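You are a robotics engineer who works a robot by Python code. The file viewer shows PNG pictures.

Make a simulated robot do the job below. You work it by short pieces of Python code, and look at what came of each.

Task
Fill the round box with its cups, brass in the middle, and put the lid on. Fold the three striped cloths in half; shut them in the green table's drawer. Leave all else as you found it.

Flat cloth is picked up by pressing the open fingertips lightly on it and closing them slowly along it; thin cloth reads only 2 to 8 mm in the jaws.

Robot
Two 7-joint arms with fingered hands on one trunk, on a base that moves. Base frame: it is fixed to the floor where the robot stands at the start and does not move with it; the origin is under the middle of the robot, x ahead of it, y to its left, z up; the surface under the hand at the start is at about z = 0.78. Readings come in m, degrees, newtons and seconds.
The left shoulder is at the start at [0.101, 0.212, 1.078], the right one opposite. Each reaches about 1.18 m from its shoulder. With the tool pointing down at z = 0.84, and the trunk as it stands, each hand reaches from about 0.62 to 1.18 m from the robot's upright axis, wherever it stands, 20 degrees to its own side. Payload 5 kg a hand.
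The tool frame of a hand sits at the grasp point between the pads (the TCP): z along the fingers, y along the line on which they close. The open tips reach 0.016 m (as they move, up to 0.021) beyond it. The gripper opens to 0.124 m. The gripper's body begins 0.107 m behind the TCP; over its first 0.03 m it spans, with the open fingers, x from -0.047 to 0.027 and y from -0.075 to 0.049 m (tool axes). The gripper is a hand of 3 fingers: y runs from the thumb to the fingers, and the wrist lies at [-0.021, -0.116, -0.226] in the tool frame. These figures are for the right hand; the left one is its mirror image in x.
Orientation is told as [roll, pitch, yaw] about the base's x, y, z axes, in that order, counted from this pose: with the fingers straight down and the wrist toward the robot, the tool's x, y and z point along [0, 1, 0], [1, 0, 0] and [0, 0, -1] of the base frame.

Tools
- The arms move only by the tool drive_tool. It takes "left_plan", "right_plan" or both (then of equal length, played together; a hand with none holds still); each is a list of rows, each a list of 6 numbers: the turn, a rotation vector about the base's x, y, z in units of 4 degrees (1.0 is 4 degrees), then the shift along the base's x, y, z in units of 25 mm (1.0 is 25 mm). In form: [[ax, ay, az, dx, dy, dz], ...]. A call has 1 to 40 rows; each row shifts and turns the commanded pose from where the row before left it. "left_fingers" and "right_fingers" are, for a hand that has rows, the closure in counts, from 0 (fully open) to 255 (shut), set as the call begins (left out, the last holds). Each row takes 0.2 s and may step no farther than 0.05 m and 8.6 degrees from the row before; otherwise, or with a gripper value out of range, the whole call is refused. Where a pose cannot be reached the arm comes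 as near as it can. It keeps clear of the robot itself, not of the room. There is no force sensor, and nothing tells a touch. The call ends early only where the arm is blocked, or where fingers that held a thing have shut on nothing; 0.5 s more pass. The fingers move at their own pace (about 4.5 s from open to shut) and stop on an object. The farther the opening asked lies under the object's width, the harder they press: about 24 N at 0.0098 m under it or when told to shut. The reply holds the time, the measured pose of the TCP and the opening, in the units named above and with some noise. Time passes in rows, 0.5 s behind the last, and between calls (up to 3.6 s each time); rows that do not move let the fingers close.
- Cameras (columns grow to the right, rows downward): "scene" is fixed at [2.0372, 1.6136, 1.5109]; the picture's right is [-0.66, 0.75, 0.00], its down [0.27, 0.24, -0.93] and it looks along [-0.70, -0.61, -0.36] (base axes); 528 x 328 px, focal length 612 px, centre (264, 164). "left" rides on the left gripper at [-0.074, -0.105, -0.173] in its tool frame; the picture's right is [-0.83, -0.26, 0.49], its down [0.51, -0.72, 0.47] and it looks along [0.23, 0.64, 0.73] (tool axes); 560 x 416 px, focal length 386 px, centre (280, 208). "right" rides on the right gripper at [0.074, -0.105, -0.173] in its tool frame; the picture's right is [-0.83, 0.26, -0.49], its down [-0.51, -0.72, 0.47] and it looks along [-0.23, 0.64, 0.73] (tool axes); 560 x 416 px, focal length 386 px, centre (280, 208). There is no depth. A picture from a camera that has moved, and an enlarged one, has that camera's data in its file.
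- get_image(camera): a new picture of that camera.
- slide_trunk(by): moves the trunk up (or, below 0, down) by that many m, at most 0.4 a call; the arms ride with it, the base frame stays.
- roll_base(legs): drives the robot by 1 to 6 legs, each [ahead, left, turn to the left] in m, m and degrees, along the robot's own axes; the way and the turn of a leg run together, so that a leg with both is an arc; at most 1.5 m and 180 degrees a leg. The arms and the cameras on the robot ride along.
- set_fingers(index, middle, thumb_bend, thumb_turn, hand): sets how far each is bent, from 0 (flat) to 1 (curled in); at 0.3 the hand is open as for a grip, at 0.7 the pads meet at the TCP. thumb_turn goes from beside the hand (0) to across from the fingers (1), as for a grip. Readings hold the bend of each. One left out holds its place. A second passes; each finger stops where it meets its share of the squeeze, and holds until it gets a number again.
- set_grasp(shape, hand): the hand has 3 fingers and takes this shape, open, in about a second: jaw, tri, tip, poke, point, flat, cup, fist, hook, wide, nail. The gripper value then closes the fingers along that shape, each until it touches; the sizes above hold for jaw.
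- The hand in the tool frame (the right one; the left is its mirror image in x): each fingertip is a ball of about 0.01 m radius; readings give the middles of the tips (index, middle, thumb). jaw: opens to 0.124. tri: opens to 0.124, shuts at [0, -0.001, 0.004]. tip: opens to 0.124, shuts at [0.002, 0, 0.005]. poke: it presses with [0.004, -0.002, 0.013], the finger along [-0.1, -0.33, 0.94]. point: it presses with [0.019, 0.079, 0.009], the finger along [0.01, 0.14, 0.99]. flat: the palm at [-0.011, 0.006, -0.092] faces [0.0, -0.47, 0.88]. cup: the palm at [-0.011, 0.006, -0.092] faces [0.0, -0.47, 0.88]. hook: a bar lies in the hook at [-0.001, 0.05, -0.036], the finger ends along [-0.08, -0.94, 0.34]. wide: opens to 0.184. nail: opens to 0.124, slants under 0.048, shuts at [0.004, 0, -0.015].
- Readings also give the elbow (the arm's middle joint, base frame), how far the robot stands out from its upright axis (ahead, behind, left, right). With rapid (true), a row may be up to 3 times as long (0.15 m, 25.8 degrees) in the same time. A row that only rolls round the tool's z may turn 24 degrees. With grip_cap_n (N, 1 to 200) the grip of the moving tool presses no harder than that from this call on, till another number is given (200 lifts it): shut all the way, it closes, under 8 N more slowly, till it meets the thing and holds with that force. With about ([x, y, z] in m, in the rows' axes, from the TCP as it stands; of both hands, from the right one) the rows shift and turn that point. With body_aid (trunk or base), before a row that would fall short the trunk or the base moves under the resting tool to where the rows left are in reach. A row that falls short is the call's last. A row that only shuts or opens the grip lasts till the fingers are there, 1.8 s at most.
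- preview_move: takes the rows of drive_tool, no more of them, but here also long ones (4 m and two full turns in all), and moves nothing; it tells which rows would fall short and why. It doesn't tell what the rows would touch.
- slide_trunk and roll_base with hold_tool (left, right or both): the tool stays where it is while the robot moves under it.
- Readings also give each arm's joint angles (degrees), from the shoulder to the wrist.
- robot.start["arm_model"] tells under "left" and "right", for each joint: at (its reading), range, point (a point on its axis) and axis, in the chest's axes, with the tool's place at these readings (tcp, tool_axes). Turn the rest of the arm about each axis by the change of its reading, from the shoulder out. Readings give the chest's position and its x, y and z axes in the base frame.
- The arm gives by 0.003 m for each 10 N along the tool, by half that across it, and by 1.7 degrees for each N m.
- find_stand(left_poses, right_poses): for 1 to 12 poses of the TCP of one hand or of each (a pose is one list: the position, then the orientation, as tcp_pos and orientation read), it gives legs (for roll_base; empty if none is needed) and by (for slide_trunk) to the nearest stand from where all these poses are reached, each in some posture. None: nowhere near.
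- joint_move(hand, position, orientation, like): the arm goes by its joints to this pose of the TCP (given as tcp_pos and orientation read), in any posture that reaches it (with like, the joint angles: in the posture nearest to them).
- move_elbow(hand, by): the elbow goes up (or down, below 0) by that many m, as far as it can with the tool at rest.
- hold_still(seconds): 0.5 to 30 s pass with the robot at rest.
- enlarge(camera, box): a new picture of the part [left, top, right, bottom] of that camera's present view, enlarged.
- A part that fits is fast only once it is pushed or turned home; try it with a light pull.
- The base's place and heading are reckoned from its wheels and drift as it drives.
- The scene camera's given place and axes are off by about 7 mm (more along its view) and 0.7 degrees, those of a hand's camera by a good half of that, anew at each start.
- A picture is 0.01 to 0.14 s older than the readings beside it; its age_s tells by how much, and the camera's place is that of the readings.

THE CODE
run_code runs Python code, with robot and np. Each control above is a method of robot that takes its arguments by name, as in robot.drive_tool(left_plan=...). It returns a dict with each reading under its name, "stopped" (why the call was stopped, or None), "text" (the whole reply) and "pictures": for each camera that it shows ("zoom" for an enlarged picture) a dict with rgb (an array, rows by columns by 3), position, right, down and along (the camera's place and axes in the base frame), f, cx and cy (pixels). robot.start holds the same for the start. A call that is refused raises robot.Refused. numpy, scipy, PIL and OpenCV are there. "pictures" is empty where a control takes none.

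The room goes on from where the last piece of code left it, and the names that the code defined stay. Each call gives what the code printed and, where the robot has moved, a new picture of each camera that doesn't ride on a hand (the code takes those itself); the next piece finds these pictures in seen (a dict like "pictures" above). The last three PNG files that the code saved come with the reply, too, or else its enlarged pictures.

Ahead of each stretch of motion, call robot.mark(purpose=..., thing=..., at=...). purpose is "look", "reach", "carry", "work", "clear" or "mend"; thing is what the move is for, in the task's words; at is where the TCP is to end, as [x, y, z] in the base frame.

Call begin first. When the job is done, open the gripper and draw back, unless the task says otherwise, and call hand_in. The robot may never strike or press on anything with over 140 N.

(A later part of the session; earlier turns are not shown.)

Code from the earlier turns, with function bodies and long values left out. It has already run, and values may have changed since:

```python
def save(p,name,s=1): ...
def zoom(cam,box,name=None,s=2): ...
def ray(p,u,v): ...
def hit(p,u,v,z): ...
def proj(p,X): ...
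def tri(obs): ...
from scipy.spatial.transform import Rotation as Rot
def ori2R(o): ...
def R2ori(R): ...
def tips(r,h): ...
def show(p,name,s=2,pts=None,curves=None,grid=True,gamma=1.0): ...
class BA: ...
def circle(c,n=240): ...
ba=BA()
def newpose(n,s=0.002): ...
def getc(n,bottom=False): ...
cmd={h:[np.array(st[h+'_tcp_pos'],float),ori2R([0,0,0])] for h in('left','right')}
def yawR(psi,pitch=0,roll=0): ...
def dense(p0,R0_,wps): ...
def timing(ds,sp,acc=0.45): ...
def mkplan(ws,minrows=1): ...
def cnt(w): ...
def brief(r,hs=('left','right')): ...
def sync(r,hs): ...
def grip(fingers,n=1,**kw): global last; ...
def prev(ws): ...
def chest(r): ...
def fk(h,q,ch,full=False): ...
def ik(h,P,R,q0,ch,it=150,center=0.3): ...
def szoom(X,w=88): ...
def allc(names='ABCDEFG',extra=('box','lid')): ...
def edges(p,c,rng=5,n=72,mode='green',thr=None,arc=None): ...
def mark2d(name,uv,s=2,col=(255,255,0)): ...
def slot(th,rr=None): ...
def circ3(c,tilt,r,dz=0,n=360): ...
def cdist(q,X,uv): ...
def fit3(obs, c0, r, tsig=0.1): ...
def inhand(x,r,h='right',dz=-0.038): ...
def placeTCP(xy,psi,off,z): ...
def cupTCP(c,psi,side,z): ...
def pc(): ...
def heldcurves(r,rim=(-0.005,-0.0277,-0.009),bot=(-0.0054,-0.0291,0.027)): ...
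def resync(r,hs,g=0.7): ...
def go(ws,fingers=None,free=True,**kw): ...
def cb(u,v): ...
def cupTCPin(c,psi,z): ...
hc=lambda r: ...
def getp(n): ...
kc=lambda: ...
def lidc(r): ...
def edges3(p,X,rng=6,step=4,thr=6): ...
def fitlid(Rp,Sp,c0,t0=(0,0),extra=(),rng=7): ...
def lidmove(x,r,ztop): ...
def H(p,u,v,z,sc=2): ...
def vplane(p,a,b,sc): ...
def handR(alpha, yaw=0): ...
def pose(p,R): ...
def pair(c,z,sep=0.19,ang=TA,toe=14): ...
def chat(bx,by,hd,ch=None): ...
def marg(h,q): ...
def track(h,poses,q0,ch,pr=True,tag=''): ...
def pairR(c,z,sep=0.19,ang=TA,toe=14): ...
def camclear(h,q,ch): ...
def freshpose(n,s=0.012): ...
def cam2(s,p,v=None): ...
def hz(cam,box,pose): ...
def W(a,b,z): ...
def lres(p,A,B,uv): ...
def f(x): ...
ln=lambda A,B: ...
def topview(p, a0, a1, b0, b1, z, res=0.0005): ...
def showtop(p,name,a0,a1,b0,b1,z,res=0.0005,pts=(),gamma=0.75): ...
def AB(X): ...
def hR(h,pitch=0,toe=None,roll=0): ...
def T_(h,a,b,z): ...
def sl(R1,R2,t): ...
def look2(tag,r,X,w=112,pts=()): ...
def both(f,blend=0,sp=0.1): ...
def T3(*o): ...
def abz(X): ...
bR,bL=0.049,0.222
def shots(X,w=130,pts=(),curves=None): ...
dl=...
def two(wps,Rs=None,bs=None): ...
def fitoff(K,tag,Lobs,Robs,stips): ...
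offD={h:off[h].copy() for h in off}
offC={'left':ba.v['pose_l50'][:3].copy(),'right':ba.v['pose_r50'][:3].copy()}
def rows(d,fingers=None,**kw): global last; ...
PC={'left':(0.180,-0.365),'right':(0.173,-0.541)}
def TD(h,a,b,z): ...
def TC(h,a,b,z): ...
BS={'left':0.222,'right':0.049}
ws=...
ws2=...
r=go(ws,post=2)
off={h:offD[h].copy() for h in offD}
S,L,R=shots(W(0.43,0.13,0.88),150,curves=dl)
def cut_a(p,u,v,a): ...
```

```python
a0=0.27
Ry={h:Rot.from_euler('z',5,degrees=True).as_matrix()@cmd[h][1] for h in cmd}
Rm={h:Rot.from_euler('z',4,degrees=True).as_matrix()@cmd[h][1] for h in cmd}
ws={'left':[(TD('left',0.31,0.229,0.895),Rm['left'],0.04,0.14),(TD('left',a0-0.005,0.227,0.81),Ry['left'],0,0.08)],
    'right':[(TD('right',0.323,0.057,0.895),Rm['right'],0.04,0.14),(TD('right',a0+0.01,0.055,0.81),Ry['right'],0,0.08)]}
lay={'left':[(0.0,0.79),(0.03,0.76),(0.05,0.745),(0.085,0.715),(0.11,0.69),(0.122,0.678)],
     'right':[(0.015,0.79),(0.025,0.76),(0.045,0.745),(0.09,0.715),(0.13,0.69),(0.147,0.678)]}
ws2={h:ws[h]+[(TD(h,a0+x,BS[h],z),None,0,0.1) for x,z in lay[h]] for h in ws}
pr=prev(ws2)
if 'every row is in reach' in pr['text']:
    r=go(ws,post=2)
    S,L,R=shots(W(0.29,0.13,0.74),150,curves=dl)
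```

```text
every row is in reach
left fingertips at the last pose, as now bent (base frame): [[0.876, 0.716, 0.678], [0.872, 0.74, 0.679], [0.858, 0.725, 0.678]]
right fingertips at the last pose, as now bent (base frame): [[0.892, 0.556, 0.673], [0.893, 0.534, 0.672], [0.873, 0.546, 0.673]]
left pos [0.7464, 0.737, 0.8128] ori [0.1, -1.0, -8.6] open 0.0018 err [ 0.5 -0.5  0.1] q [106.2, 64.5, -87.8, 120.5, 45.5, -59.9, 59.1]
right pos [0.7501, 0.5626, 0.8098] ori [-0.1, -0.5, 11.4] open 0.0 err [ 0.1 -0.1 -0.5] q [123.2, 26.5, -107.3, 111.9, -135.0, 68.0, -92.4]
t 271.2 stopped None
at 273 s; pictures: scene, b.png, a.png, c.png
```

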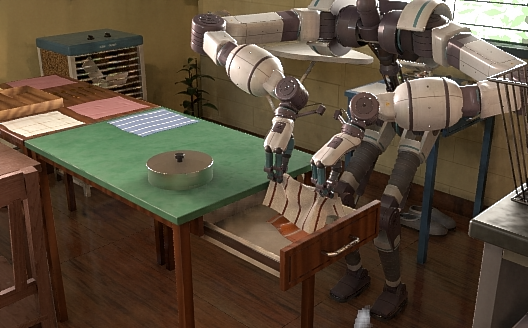

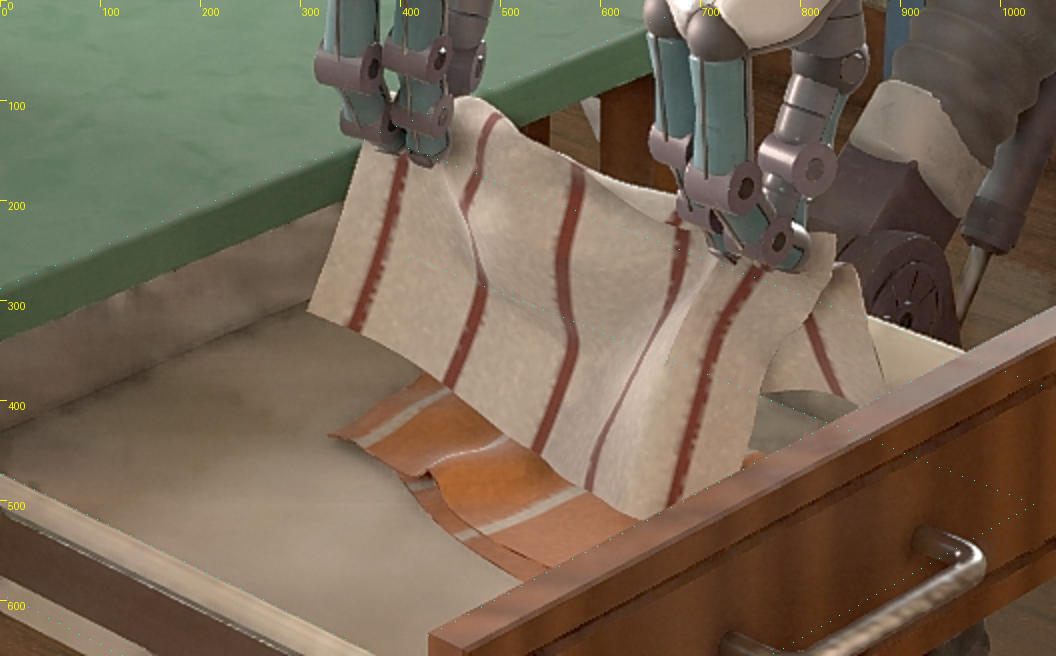

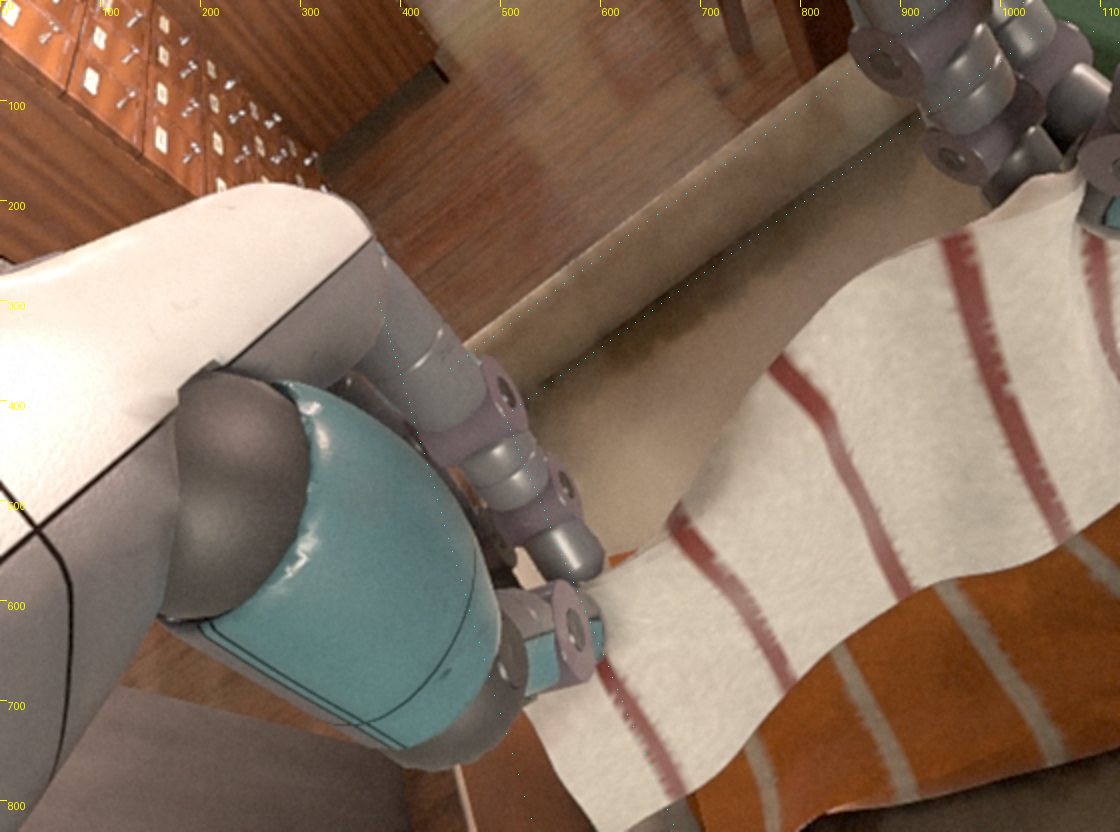

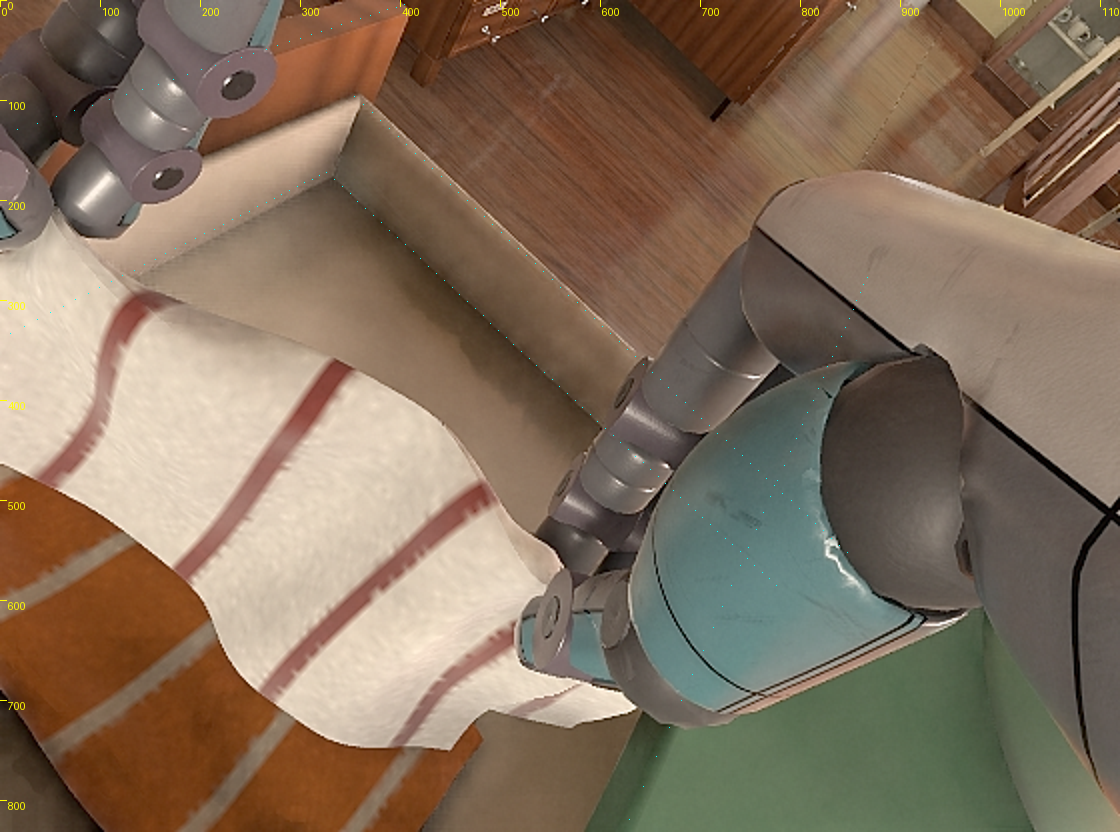

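```python
robot.mark(purpose='work',thing='cream striped cloth (lay it down folded in the drawer)',at=list(TD('right',a0+0.147,0.049,0.678)))
bb={'left':[0.226,0.224,0.222,0.221,0.221],'right':[0.054,0.051,0.049,0.049,0.049]}
ws={h:[(TD(h,a0+x,bb[h][i],z),None,0.008 if i<4 else 0,0.06) for i,(x,z) in enumerate(lay[h][:5])] for h in lay}
r=go(ws,post=1)
S,L,R=shots(W(0.36,0.12,0.69),120,curves=dl)
```

```text
left pos [0.8601, 0.724, 0.6929] ori [0.1, -1.0, -8.7] open 0.0018 err [-0.2 -0.3  0.2] q [100.5, 51.2, -90.2, 97.0, 42.2, -48.6, 55.5]
right pos [0.8688, 0.549, 0.6908] ori [0.1, -0.9, 11.3] open 0.0 err [-0.5 -0.2  0.5] q [114.8, 21.4, -110.3, 88.4, -137.8, 52.4, -100.5]
t 276.9 stopped None
at 277 s; pictures: scene, b.png, a.png, c.png
```

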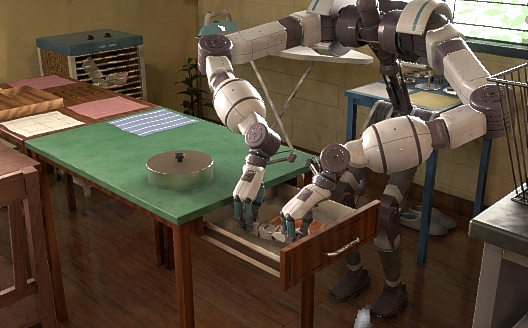

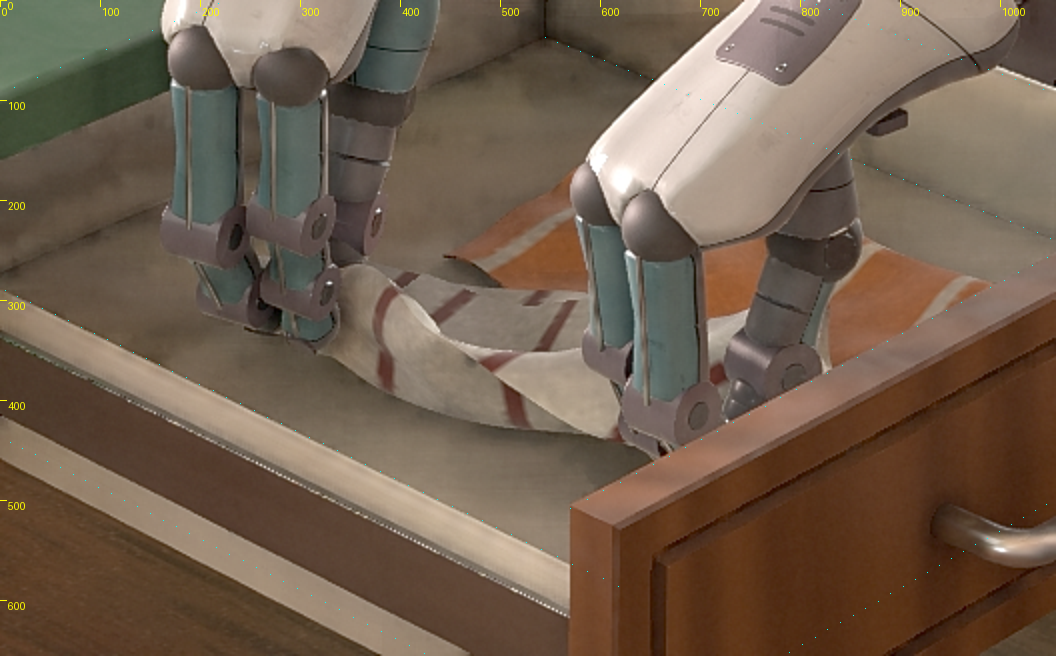

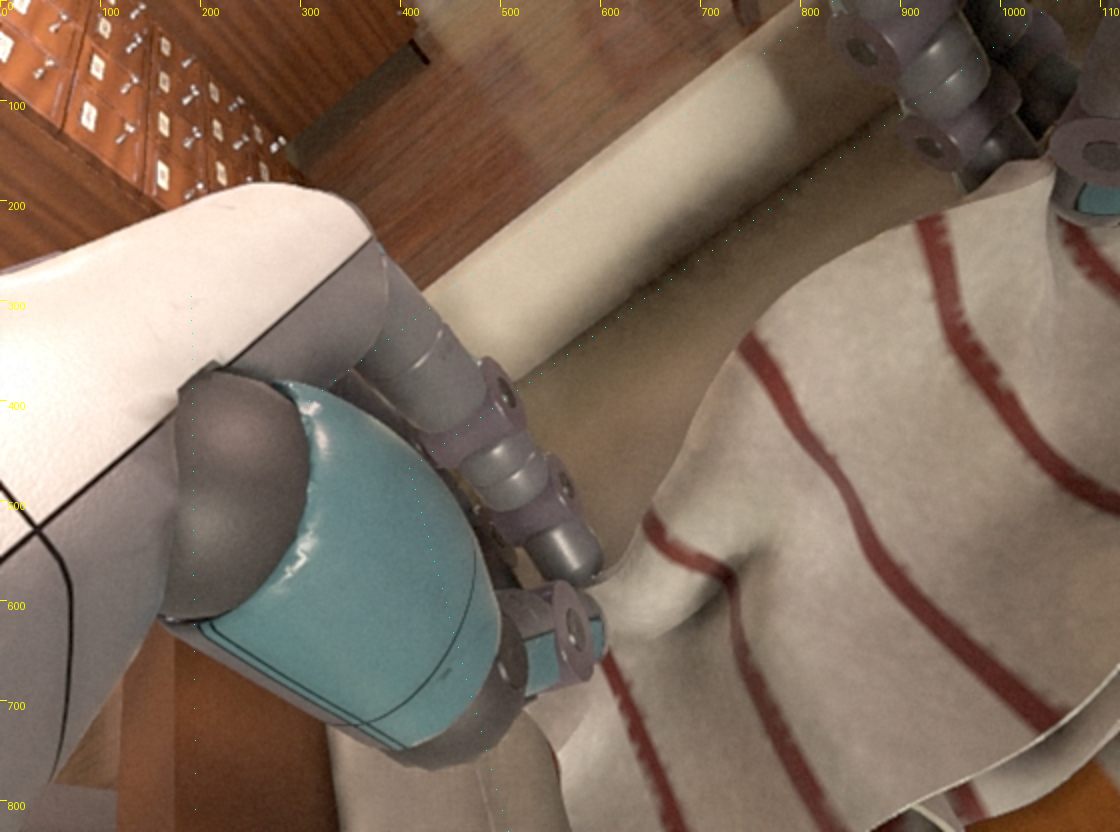

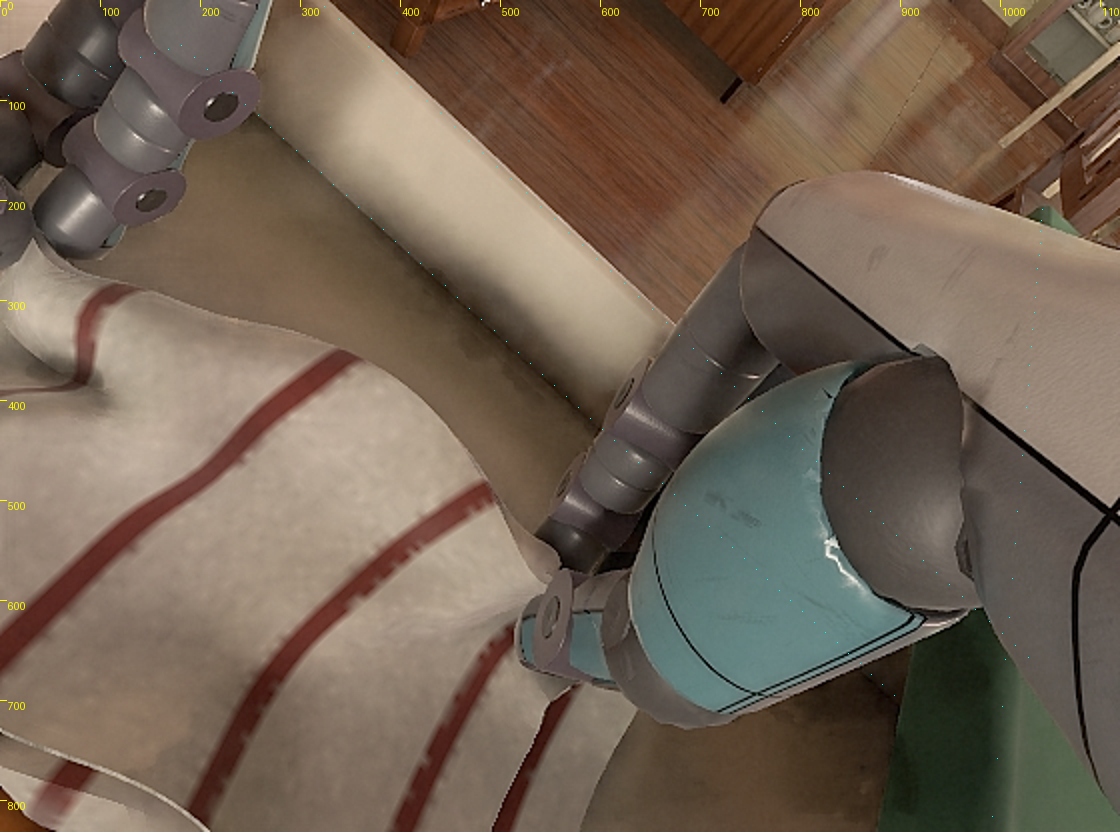

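```python
showtop(S,'b.png',0.2,0.5,-0.04,0.29,0.668)
showtop(L,'a.png',0.2,0.5,-0.04,0.29,0.668)
showtop(R,'c.png',0.2,0.5,-0.04,0.29,0.668)
for h in cmd: print(h,[abz(t+off[h]) for t in tips(r,h)])
```

```text
left [array([0.3843, 0.2128, 0.687 ]), array([0.3781, 0.2361, 0.6883]), array([0.3653, 0.2191, 0.688 ])]
right [array([0.4055, 0.0561, 0.6857]), array([0.408 , 0.0349, 0.6845]), array([0.3869, 0.0459, 0.6844])]
at 277 s; pictures: b.png, a.png, c.png
```

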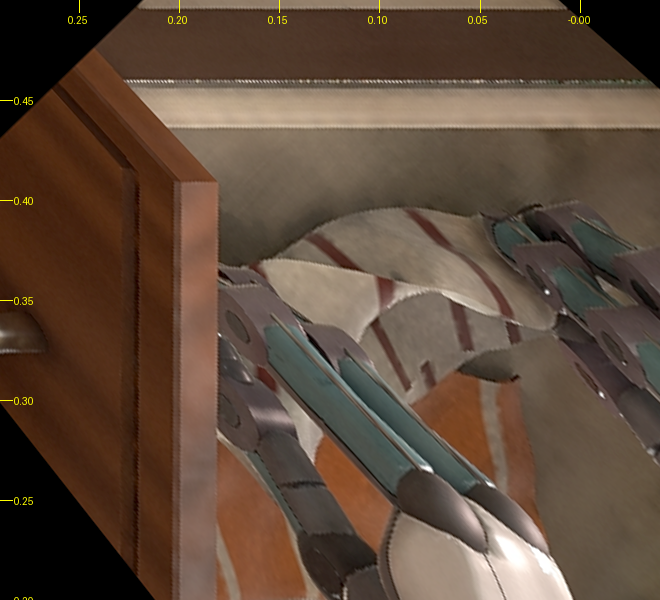

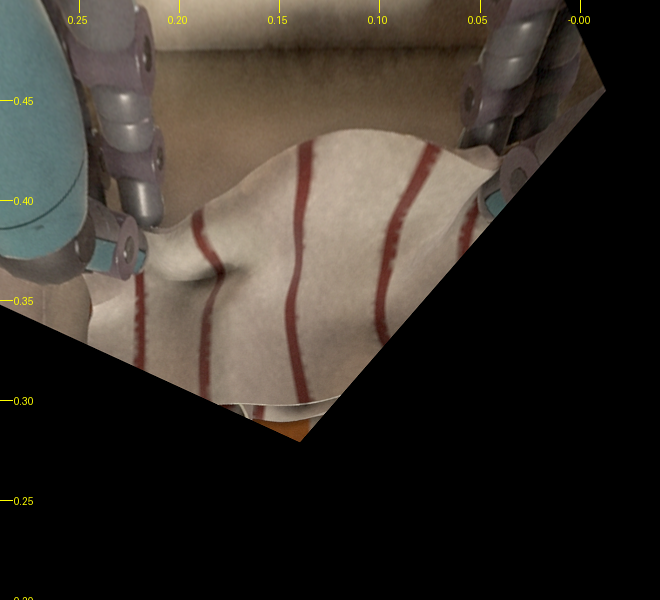

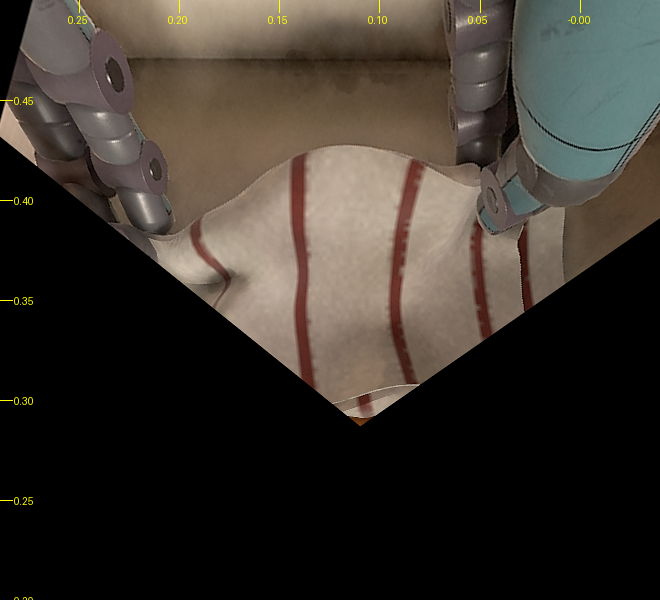

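```python
S2=szoom(W(0.32,0.06,0.67),56); show(ba.cam(S2),'b.png',gamma=0.55)
R2=hz('right',[0,260,340,416],'r31'); show(ba.cam(R2),'c.png',gamma=0.6)
L2=hz('left',[250,260,560,416],'l31'); show(ba.cam(L2),'a.png',gamma=0.6)
```

```text
at 277 s; pictures: b.png, c.png, a.png
```

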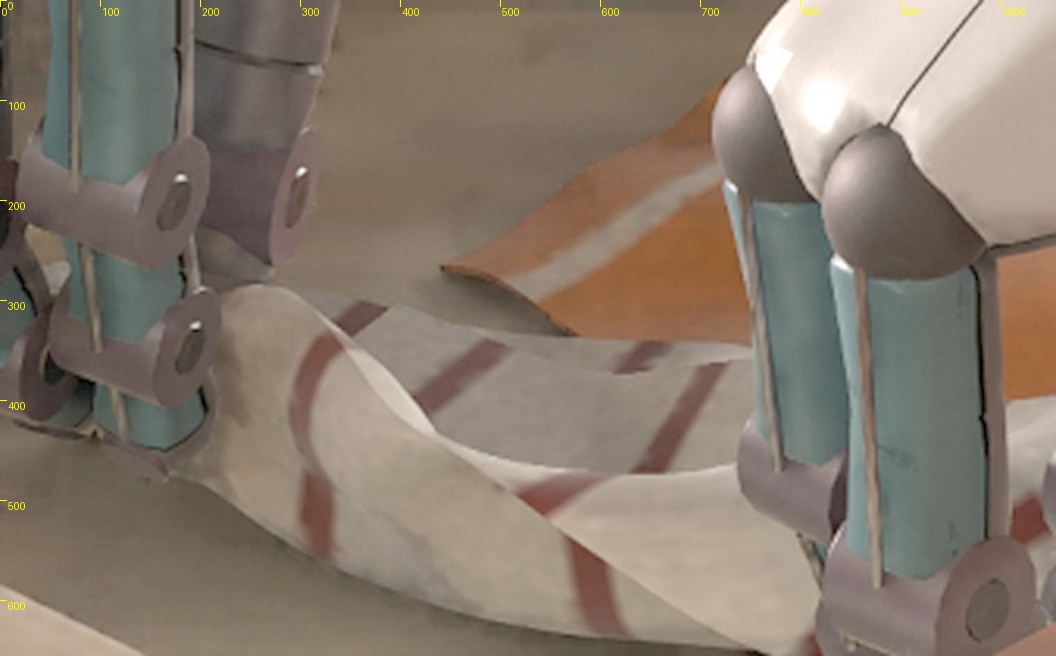

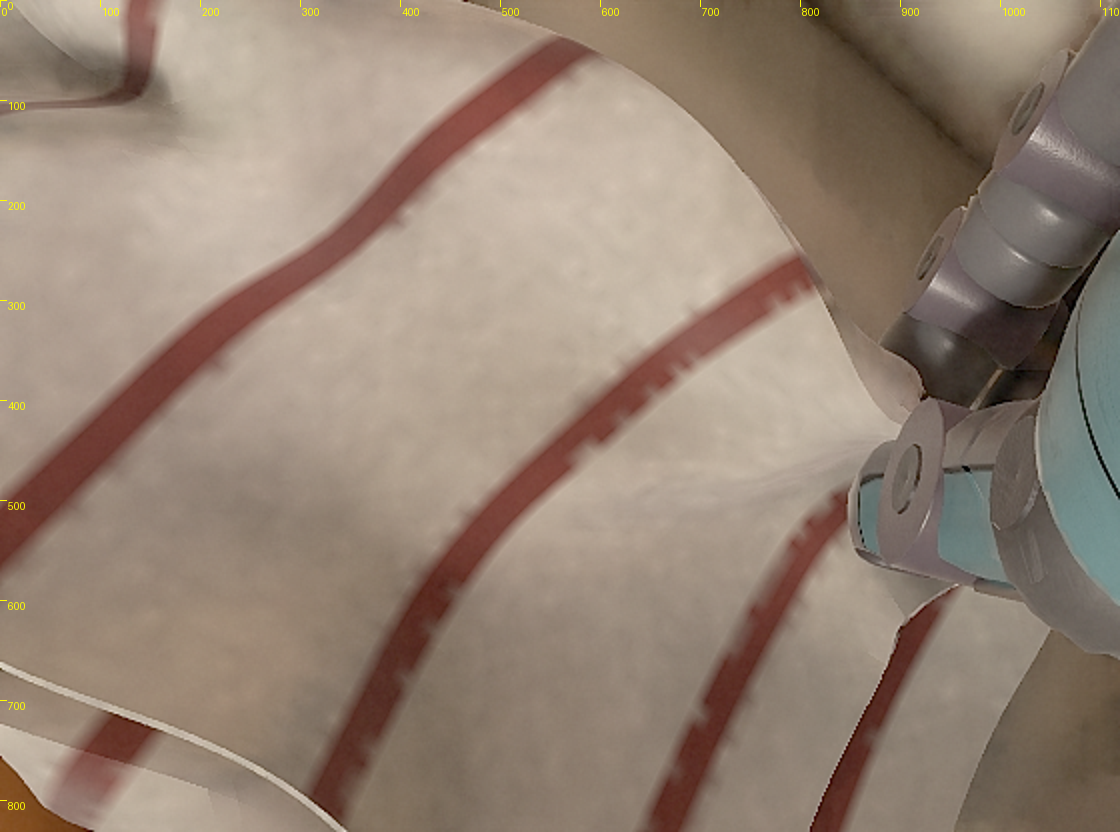

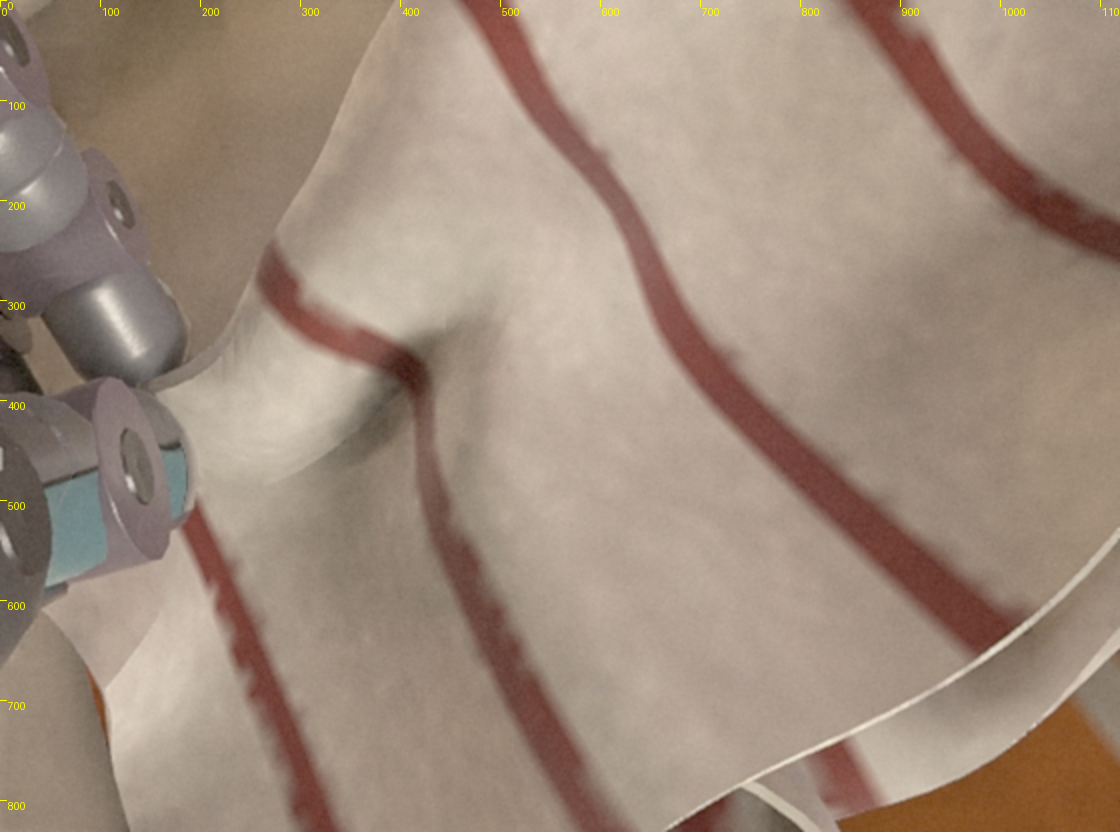

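```python
ws={'left':[(TD('left',0.384,0.221,0.677),None,0,0.04)],'right':[(TD('right',0.408,0.049,0.676),None,0,0.04)]}
r=go(ws)
robot.mark(purpose='clear',thing='cream striped cloth (let go)',at=list(TD('right',0.412,0.052,0.76)))
r=grip({h:cnt(0.028) for h in ('left','right')})
S,L,R=shots(W(0.38,0.12,0.69),110,curves=dl)
```

```text
left pos [0.864, 0.7241, 0.6798] ori [0.1, -1.0, -8.7] open 0.0018 err [-0.3  0.   0.1] q [99.5, 50.4, -90.1, 95.6, 41.6, -47.7, 55.4]
right pos [0.8773, 0.5488, 0.6762] ori [0.1, -0.9, 11.4] open 0.0 err [-0.   0.2 -0.1] q [113.7, 20.7, -110.5, 86.0, -138.1, 51.0, -101.1]
t 278.2 stopped None
left pos [0.8634, 0.7248, 0.6798] ori [0.1, -1.0, -8.6] open 0.0262 err [-0.7  0.7  0. ] q [99.5, 50.5, -90.1, 95.7, 41.5, -47.7, 55.4]
right pos [0.8773, 0.5487, 0.6762] ori [0.1, -0.9, 11.3] open 0.0274 err [-0.  -0.1 -0. ] q [113.7, 20.7, -110.5, 86.0, -138.1, 51.0, -101.1]
t 279.4 stopped None
 tips [[-0.0083, 0.0236, 0.0052], [0.0152, 0.0228, 0.0048], [0.0004, -0.025, 0.0043]]
 tips [[0.0077, 0.0238, 0.0047], [-0.016, 0.0243, 0.0055], [0.0005, -0.0248, 0.004]]
at 280 s; pictures: scene, b.png, a.png, c.png
```

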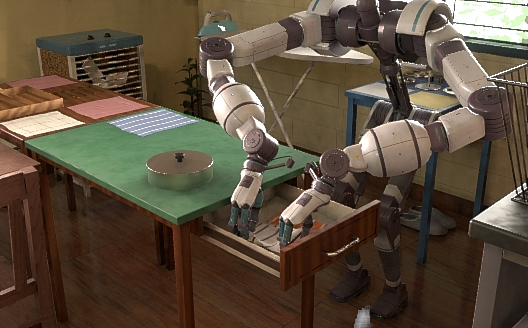

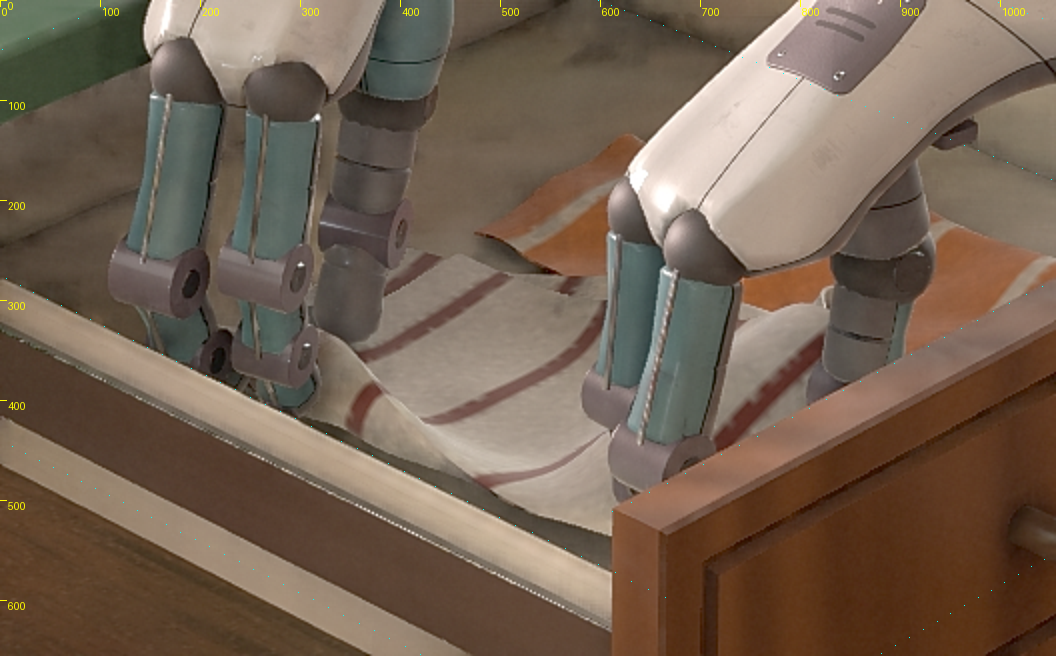

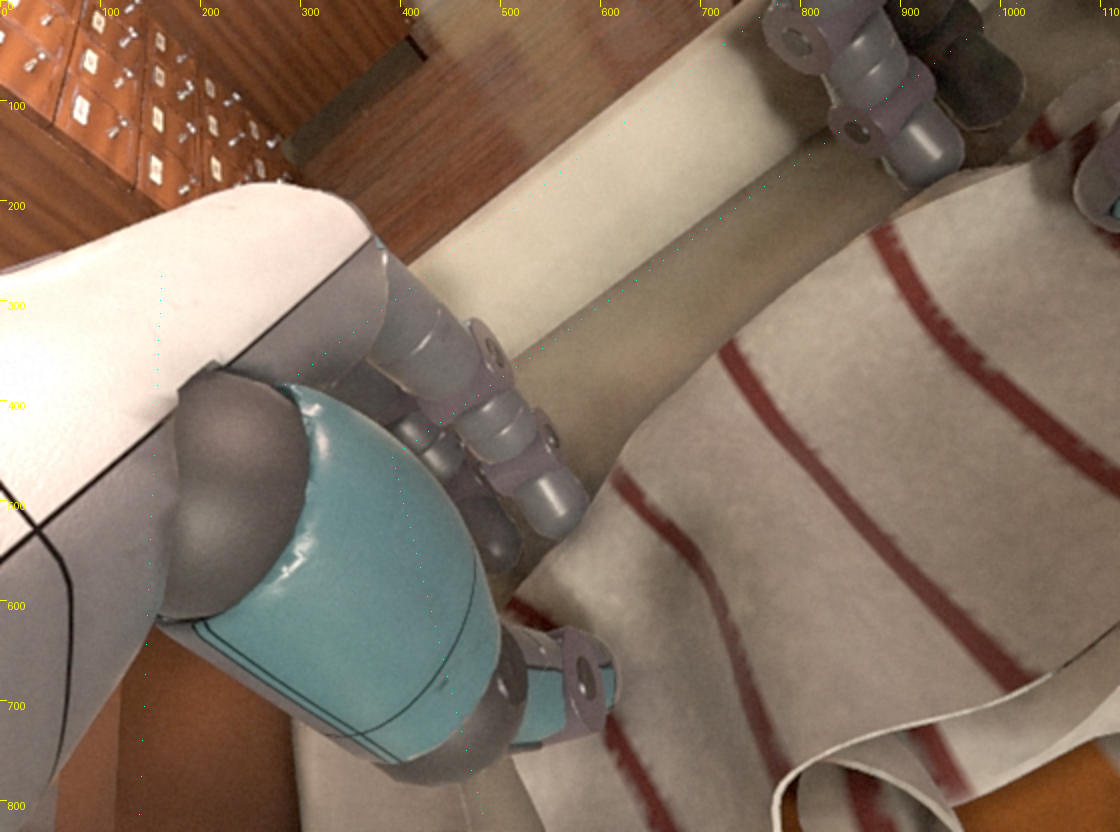

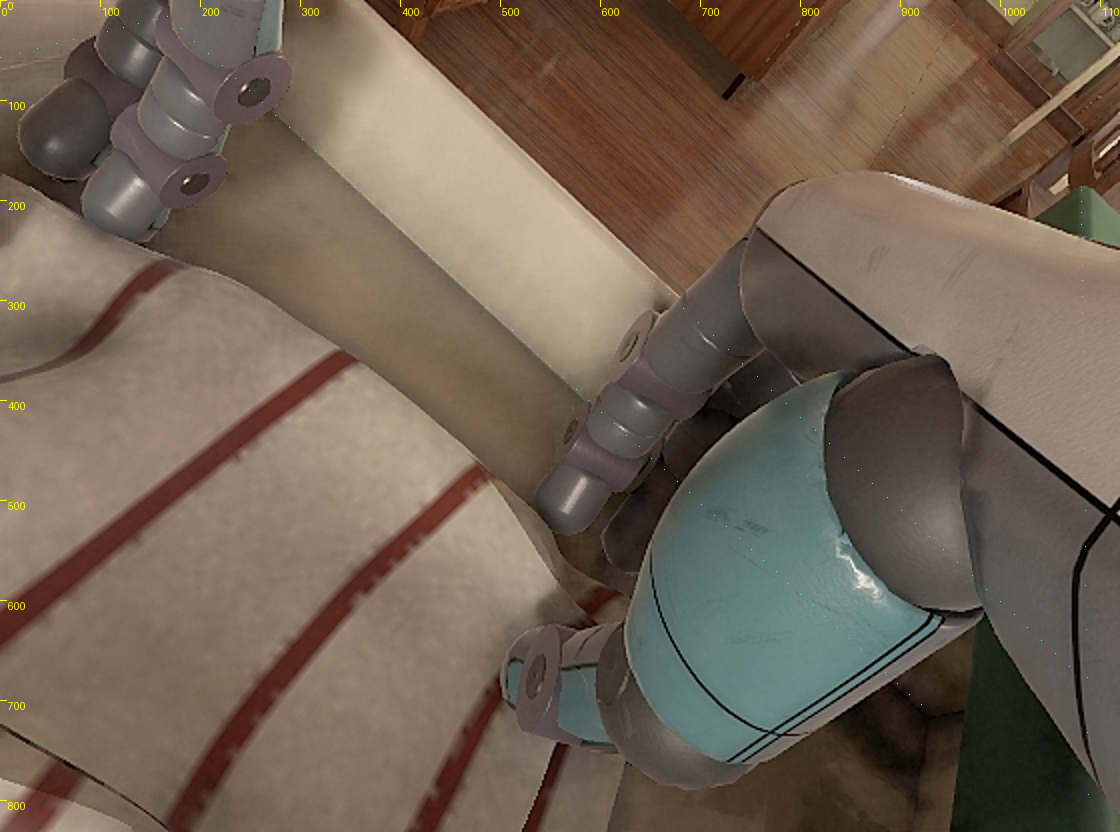

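```python
robot.mark(purpose='clear',thing='cream striped cloth (draw back out of the drawer)',at=list(TD('right',0.29,0.04,0.86)))
ws={'left':[(TD('left',0.385,0.221,0.76),None,0.04,0.12),(TD('left',0.28,0.21,0.86),hR('left',-0.8),0,0.2)],
    'right':[(TD('right',0.407,0.051,0.76),None,0.04,0.12),(TD('right',0.285,0.04,0.86),hR('right',-0.8),0,0.2)]}
r=go(ws,post=1)
S,L,R=shots(W(0.33,0.12,0.68),130,curves=dl)
```

```text
left pos [0.7598, 0.7201, 0.8625] ori [0.3, -0.7, -13.6] open 0.0264 err [-0.   0.5 -0.2] q [111.2, 63.1, -86.8, 119.5, 53.5, -60.8, 51.6]
right pos [0.7544, 0.547, 0.86] ori [-0.1, -1.0, 6.5] open 0.027 err [ 0.4 -0.4 -0.3] q [127.5, 27.8, -106.0, 113.9, -130.7, 71.9, -90.0]
t 282.1 stopped None
at 282 s; pictures: scene, b.png, a.png, c.png
```

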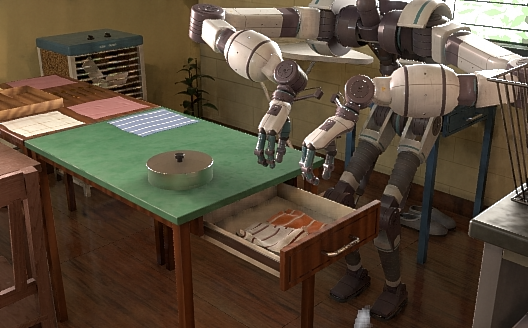

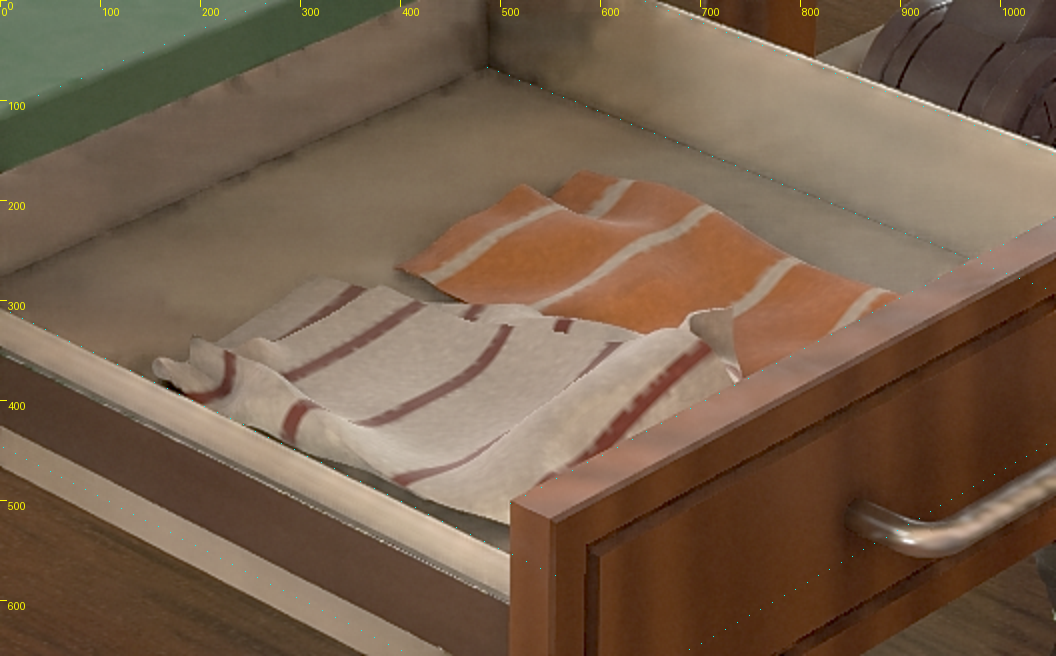

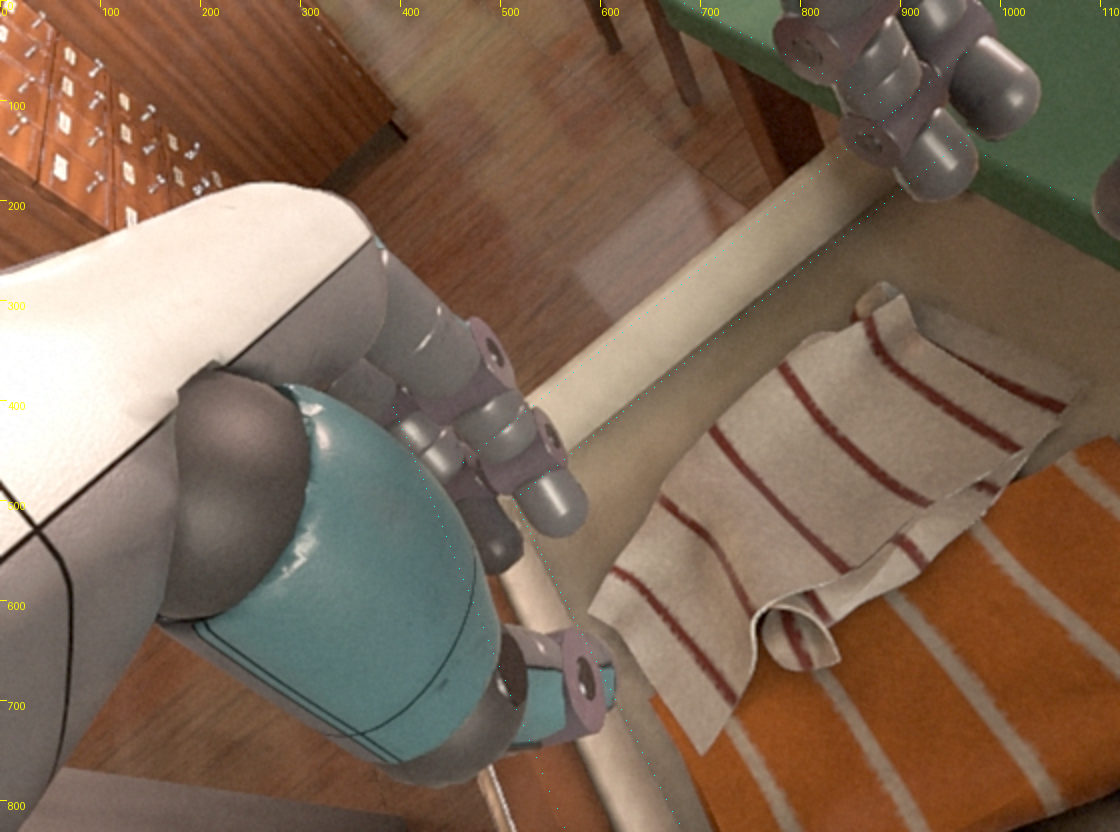

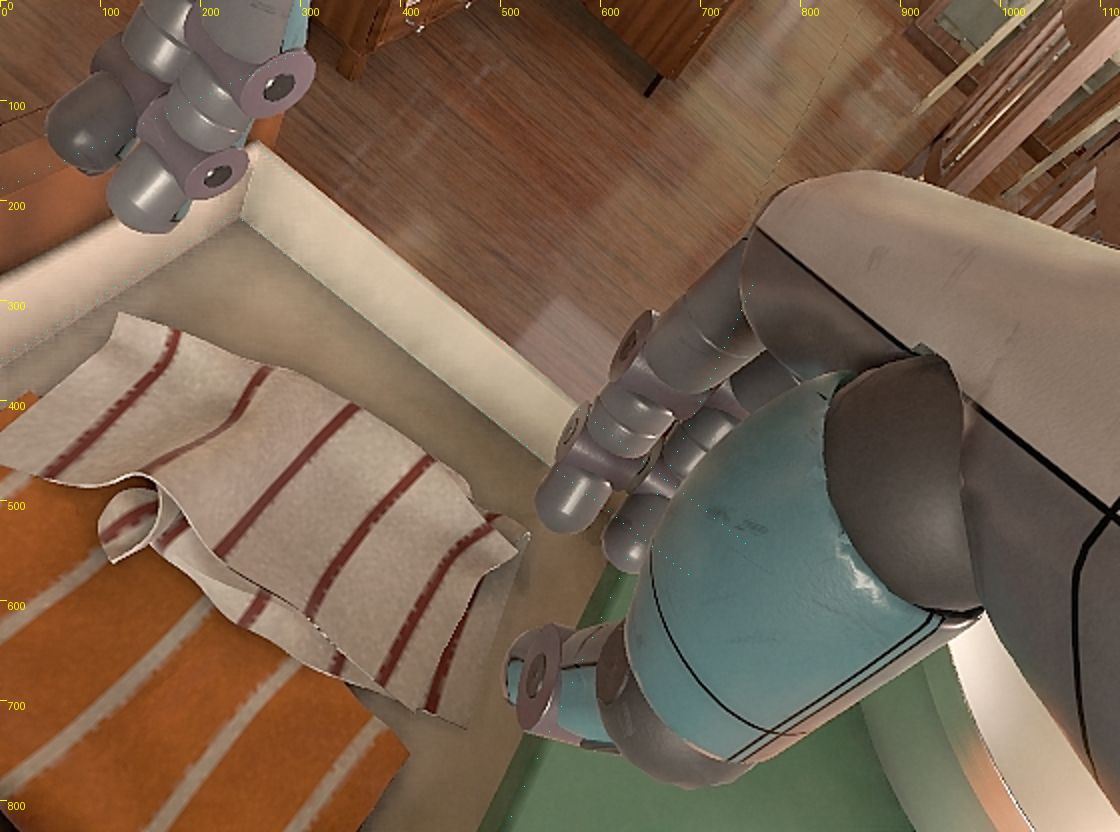

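```python
showtop(L,'a.png',0.15,0.48,-0.04,0.29,0.664)
showtop(R,'c.png',0.15,0.48,-0.04,0.29,0.664)
L2=hz('left',[280,230,490,386],'l31'); show(ba.cam(L2),'b.png',gamma=0.7)
```

```text
at 282 s; pictures: a.png, c.png, b.png
```

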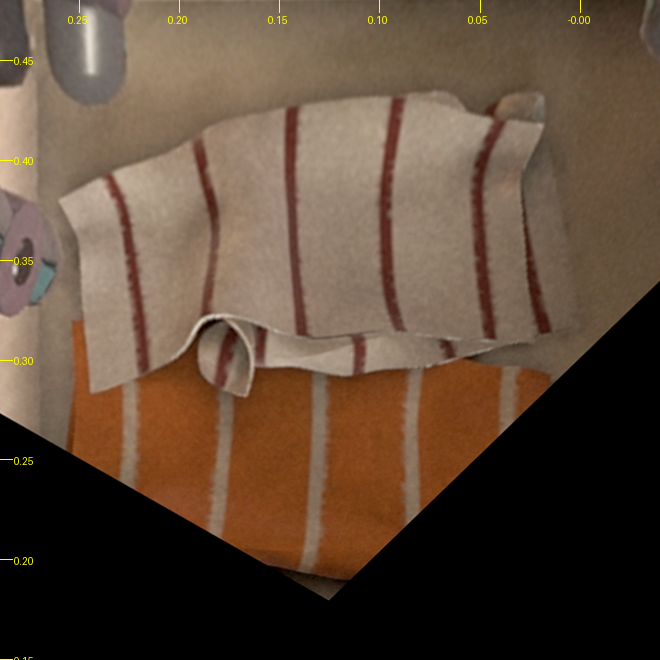

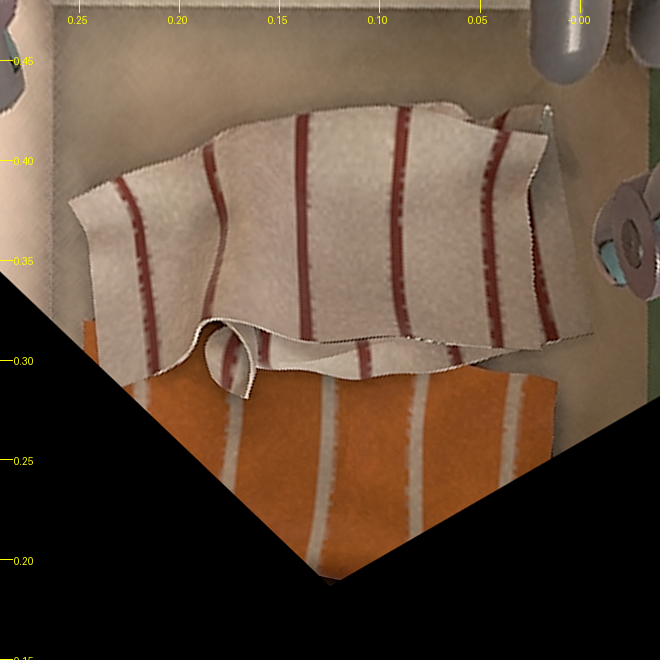

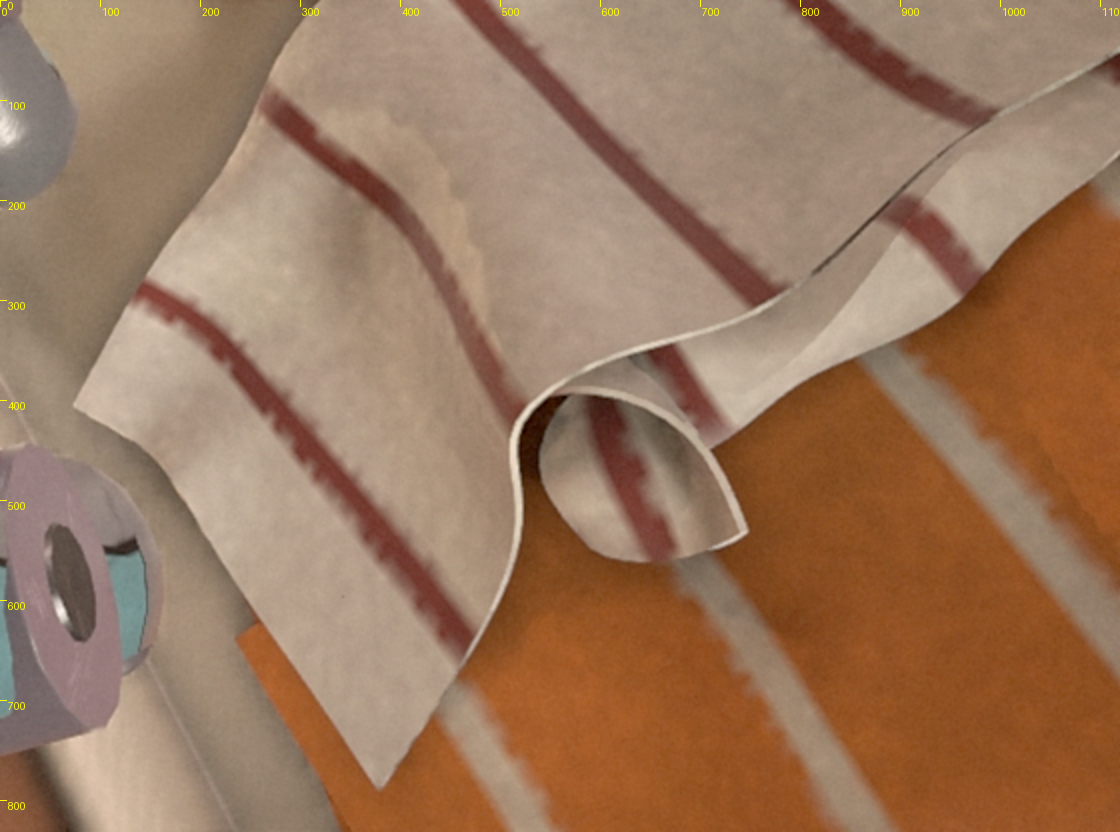

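```python
R2=hz('right',[0,140,210,296],'r31'); show(ba.cam(R2),'c.png',gamma=0.7)
S2=szoom(W(0.33,0.17,0.675),56); show(ba.cam(S2),'b.png',gamma=0.55)
```

```text
at 282 s; pictures: c.png, b.png
```

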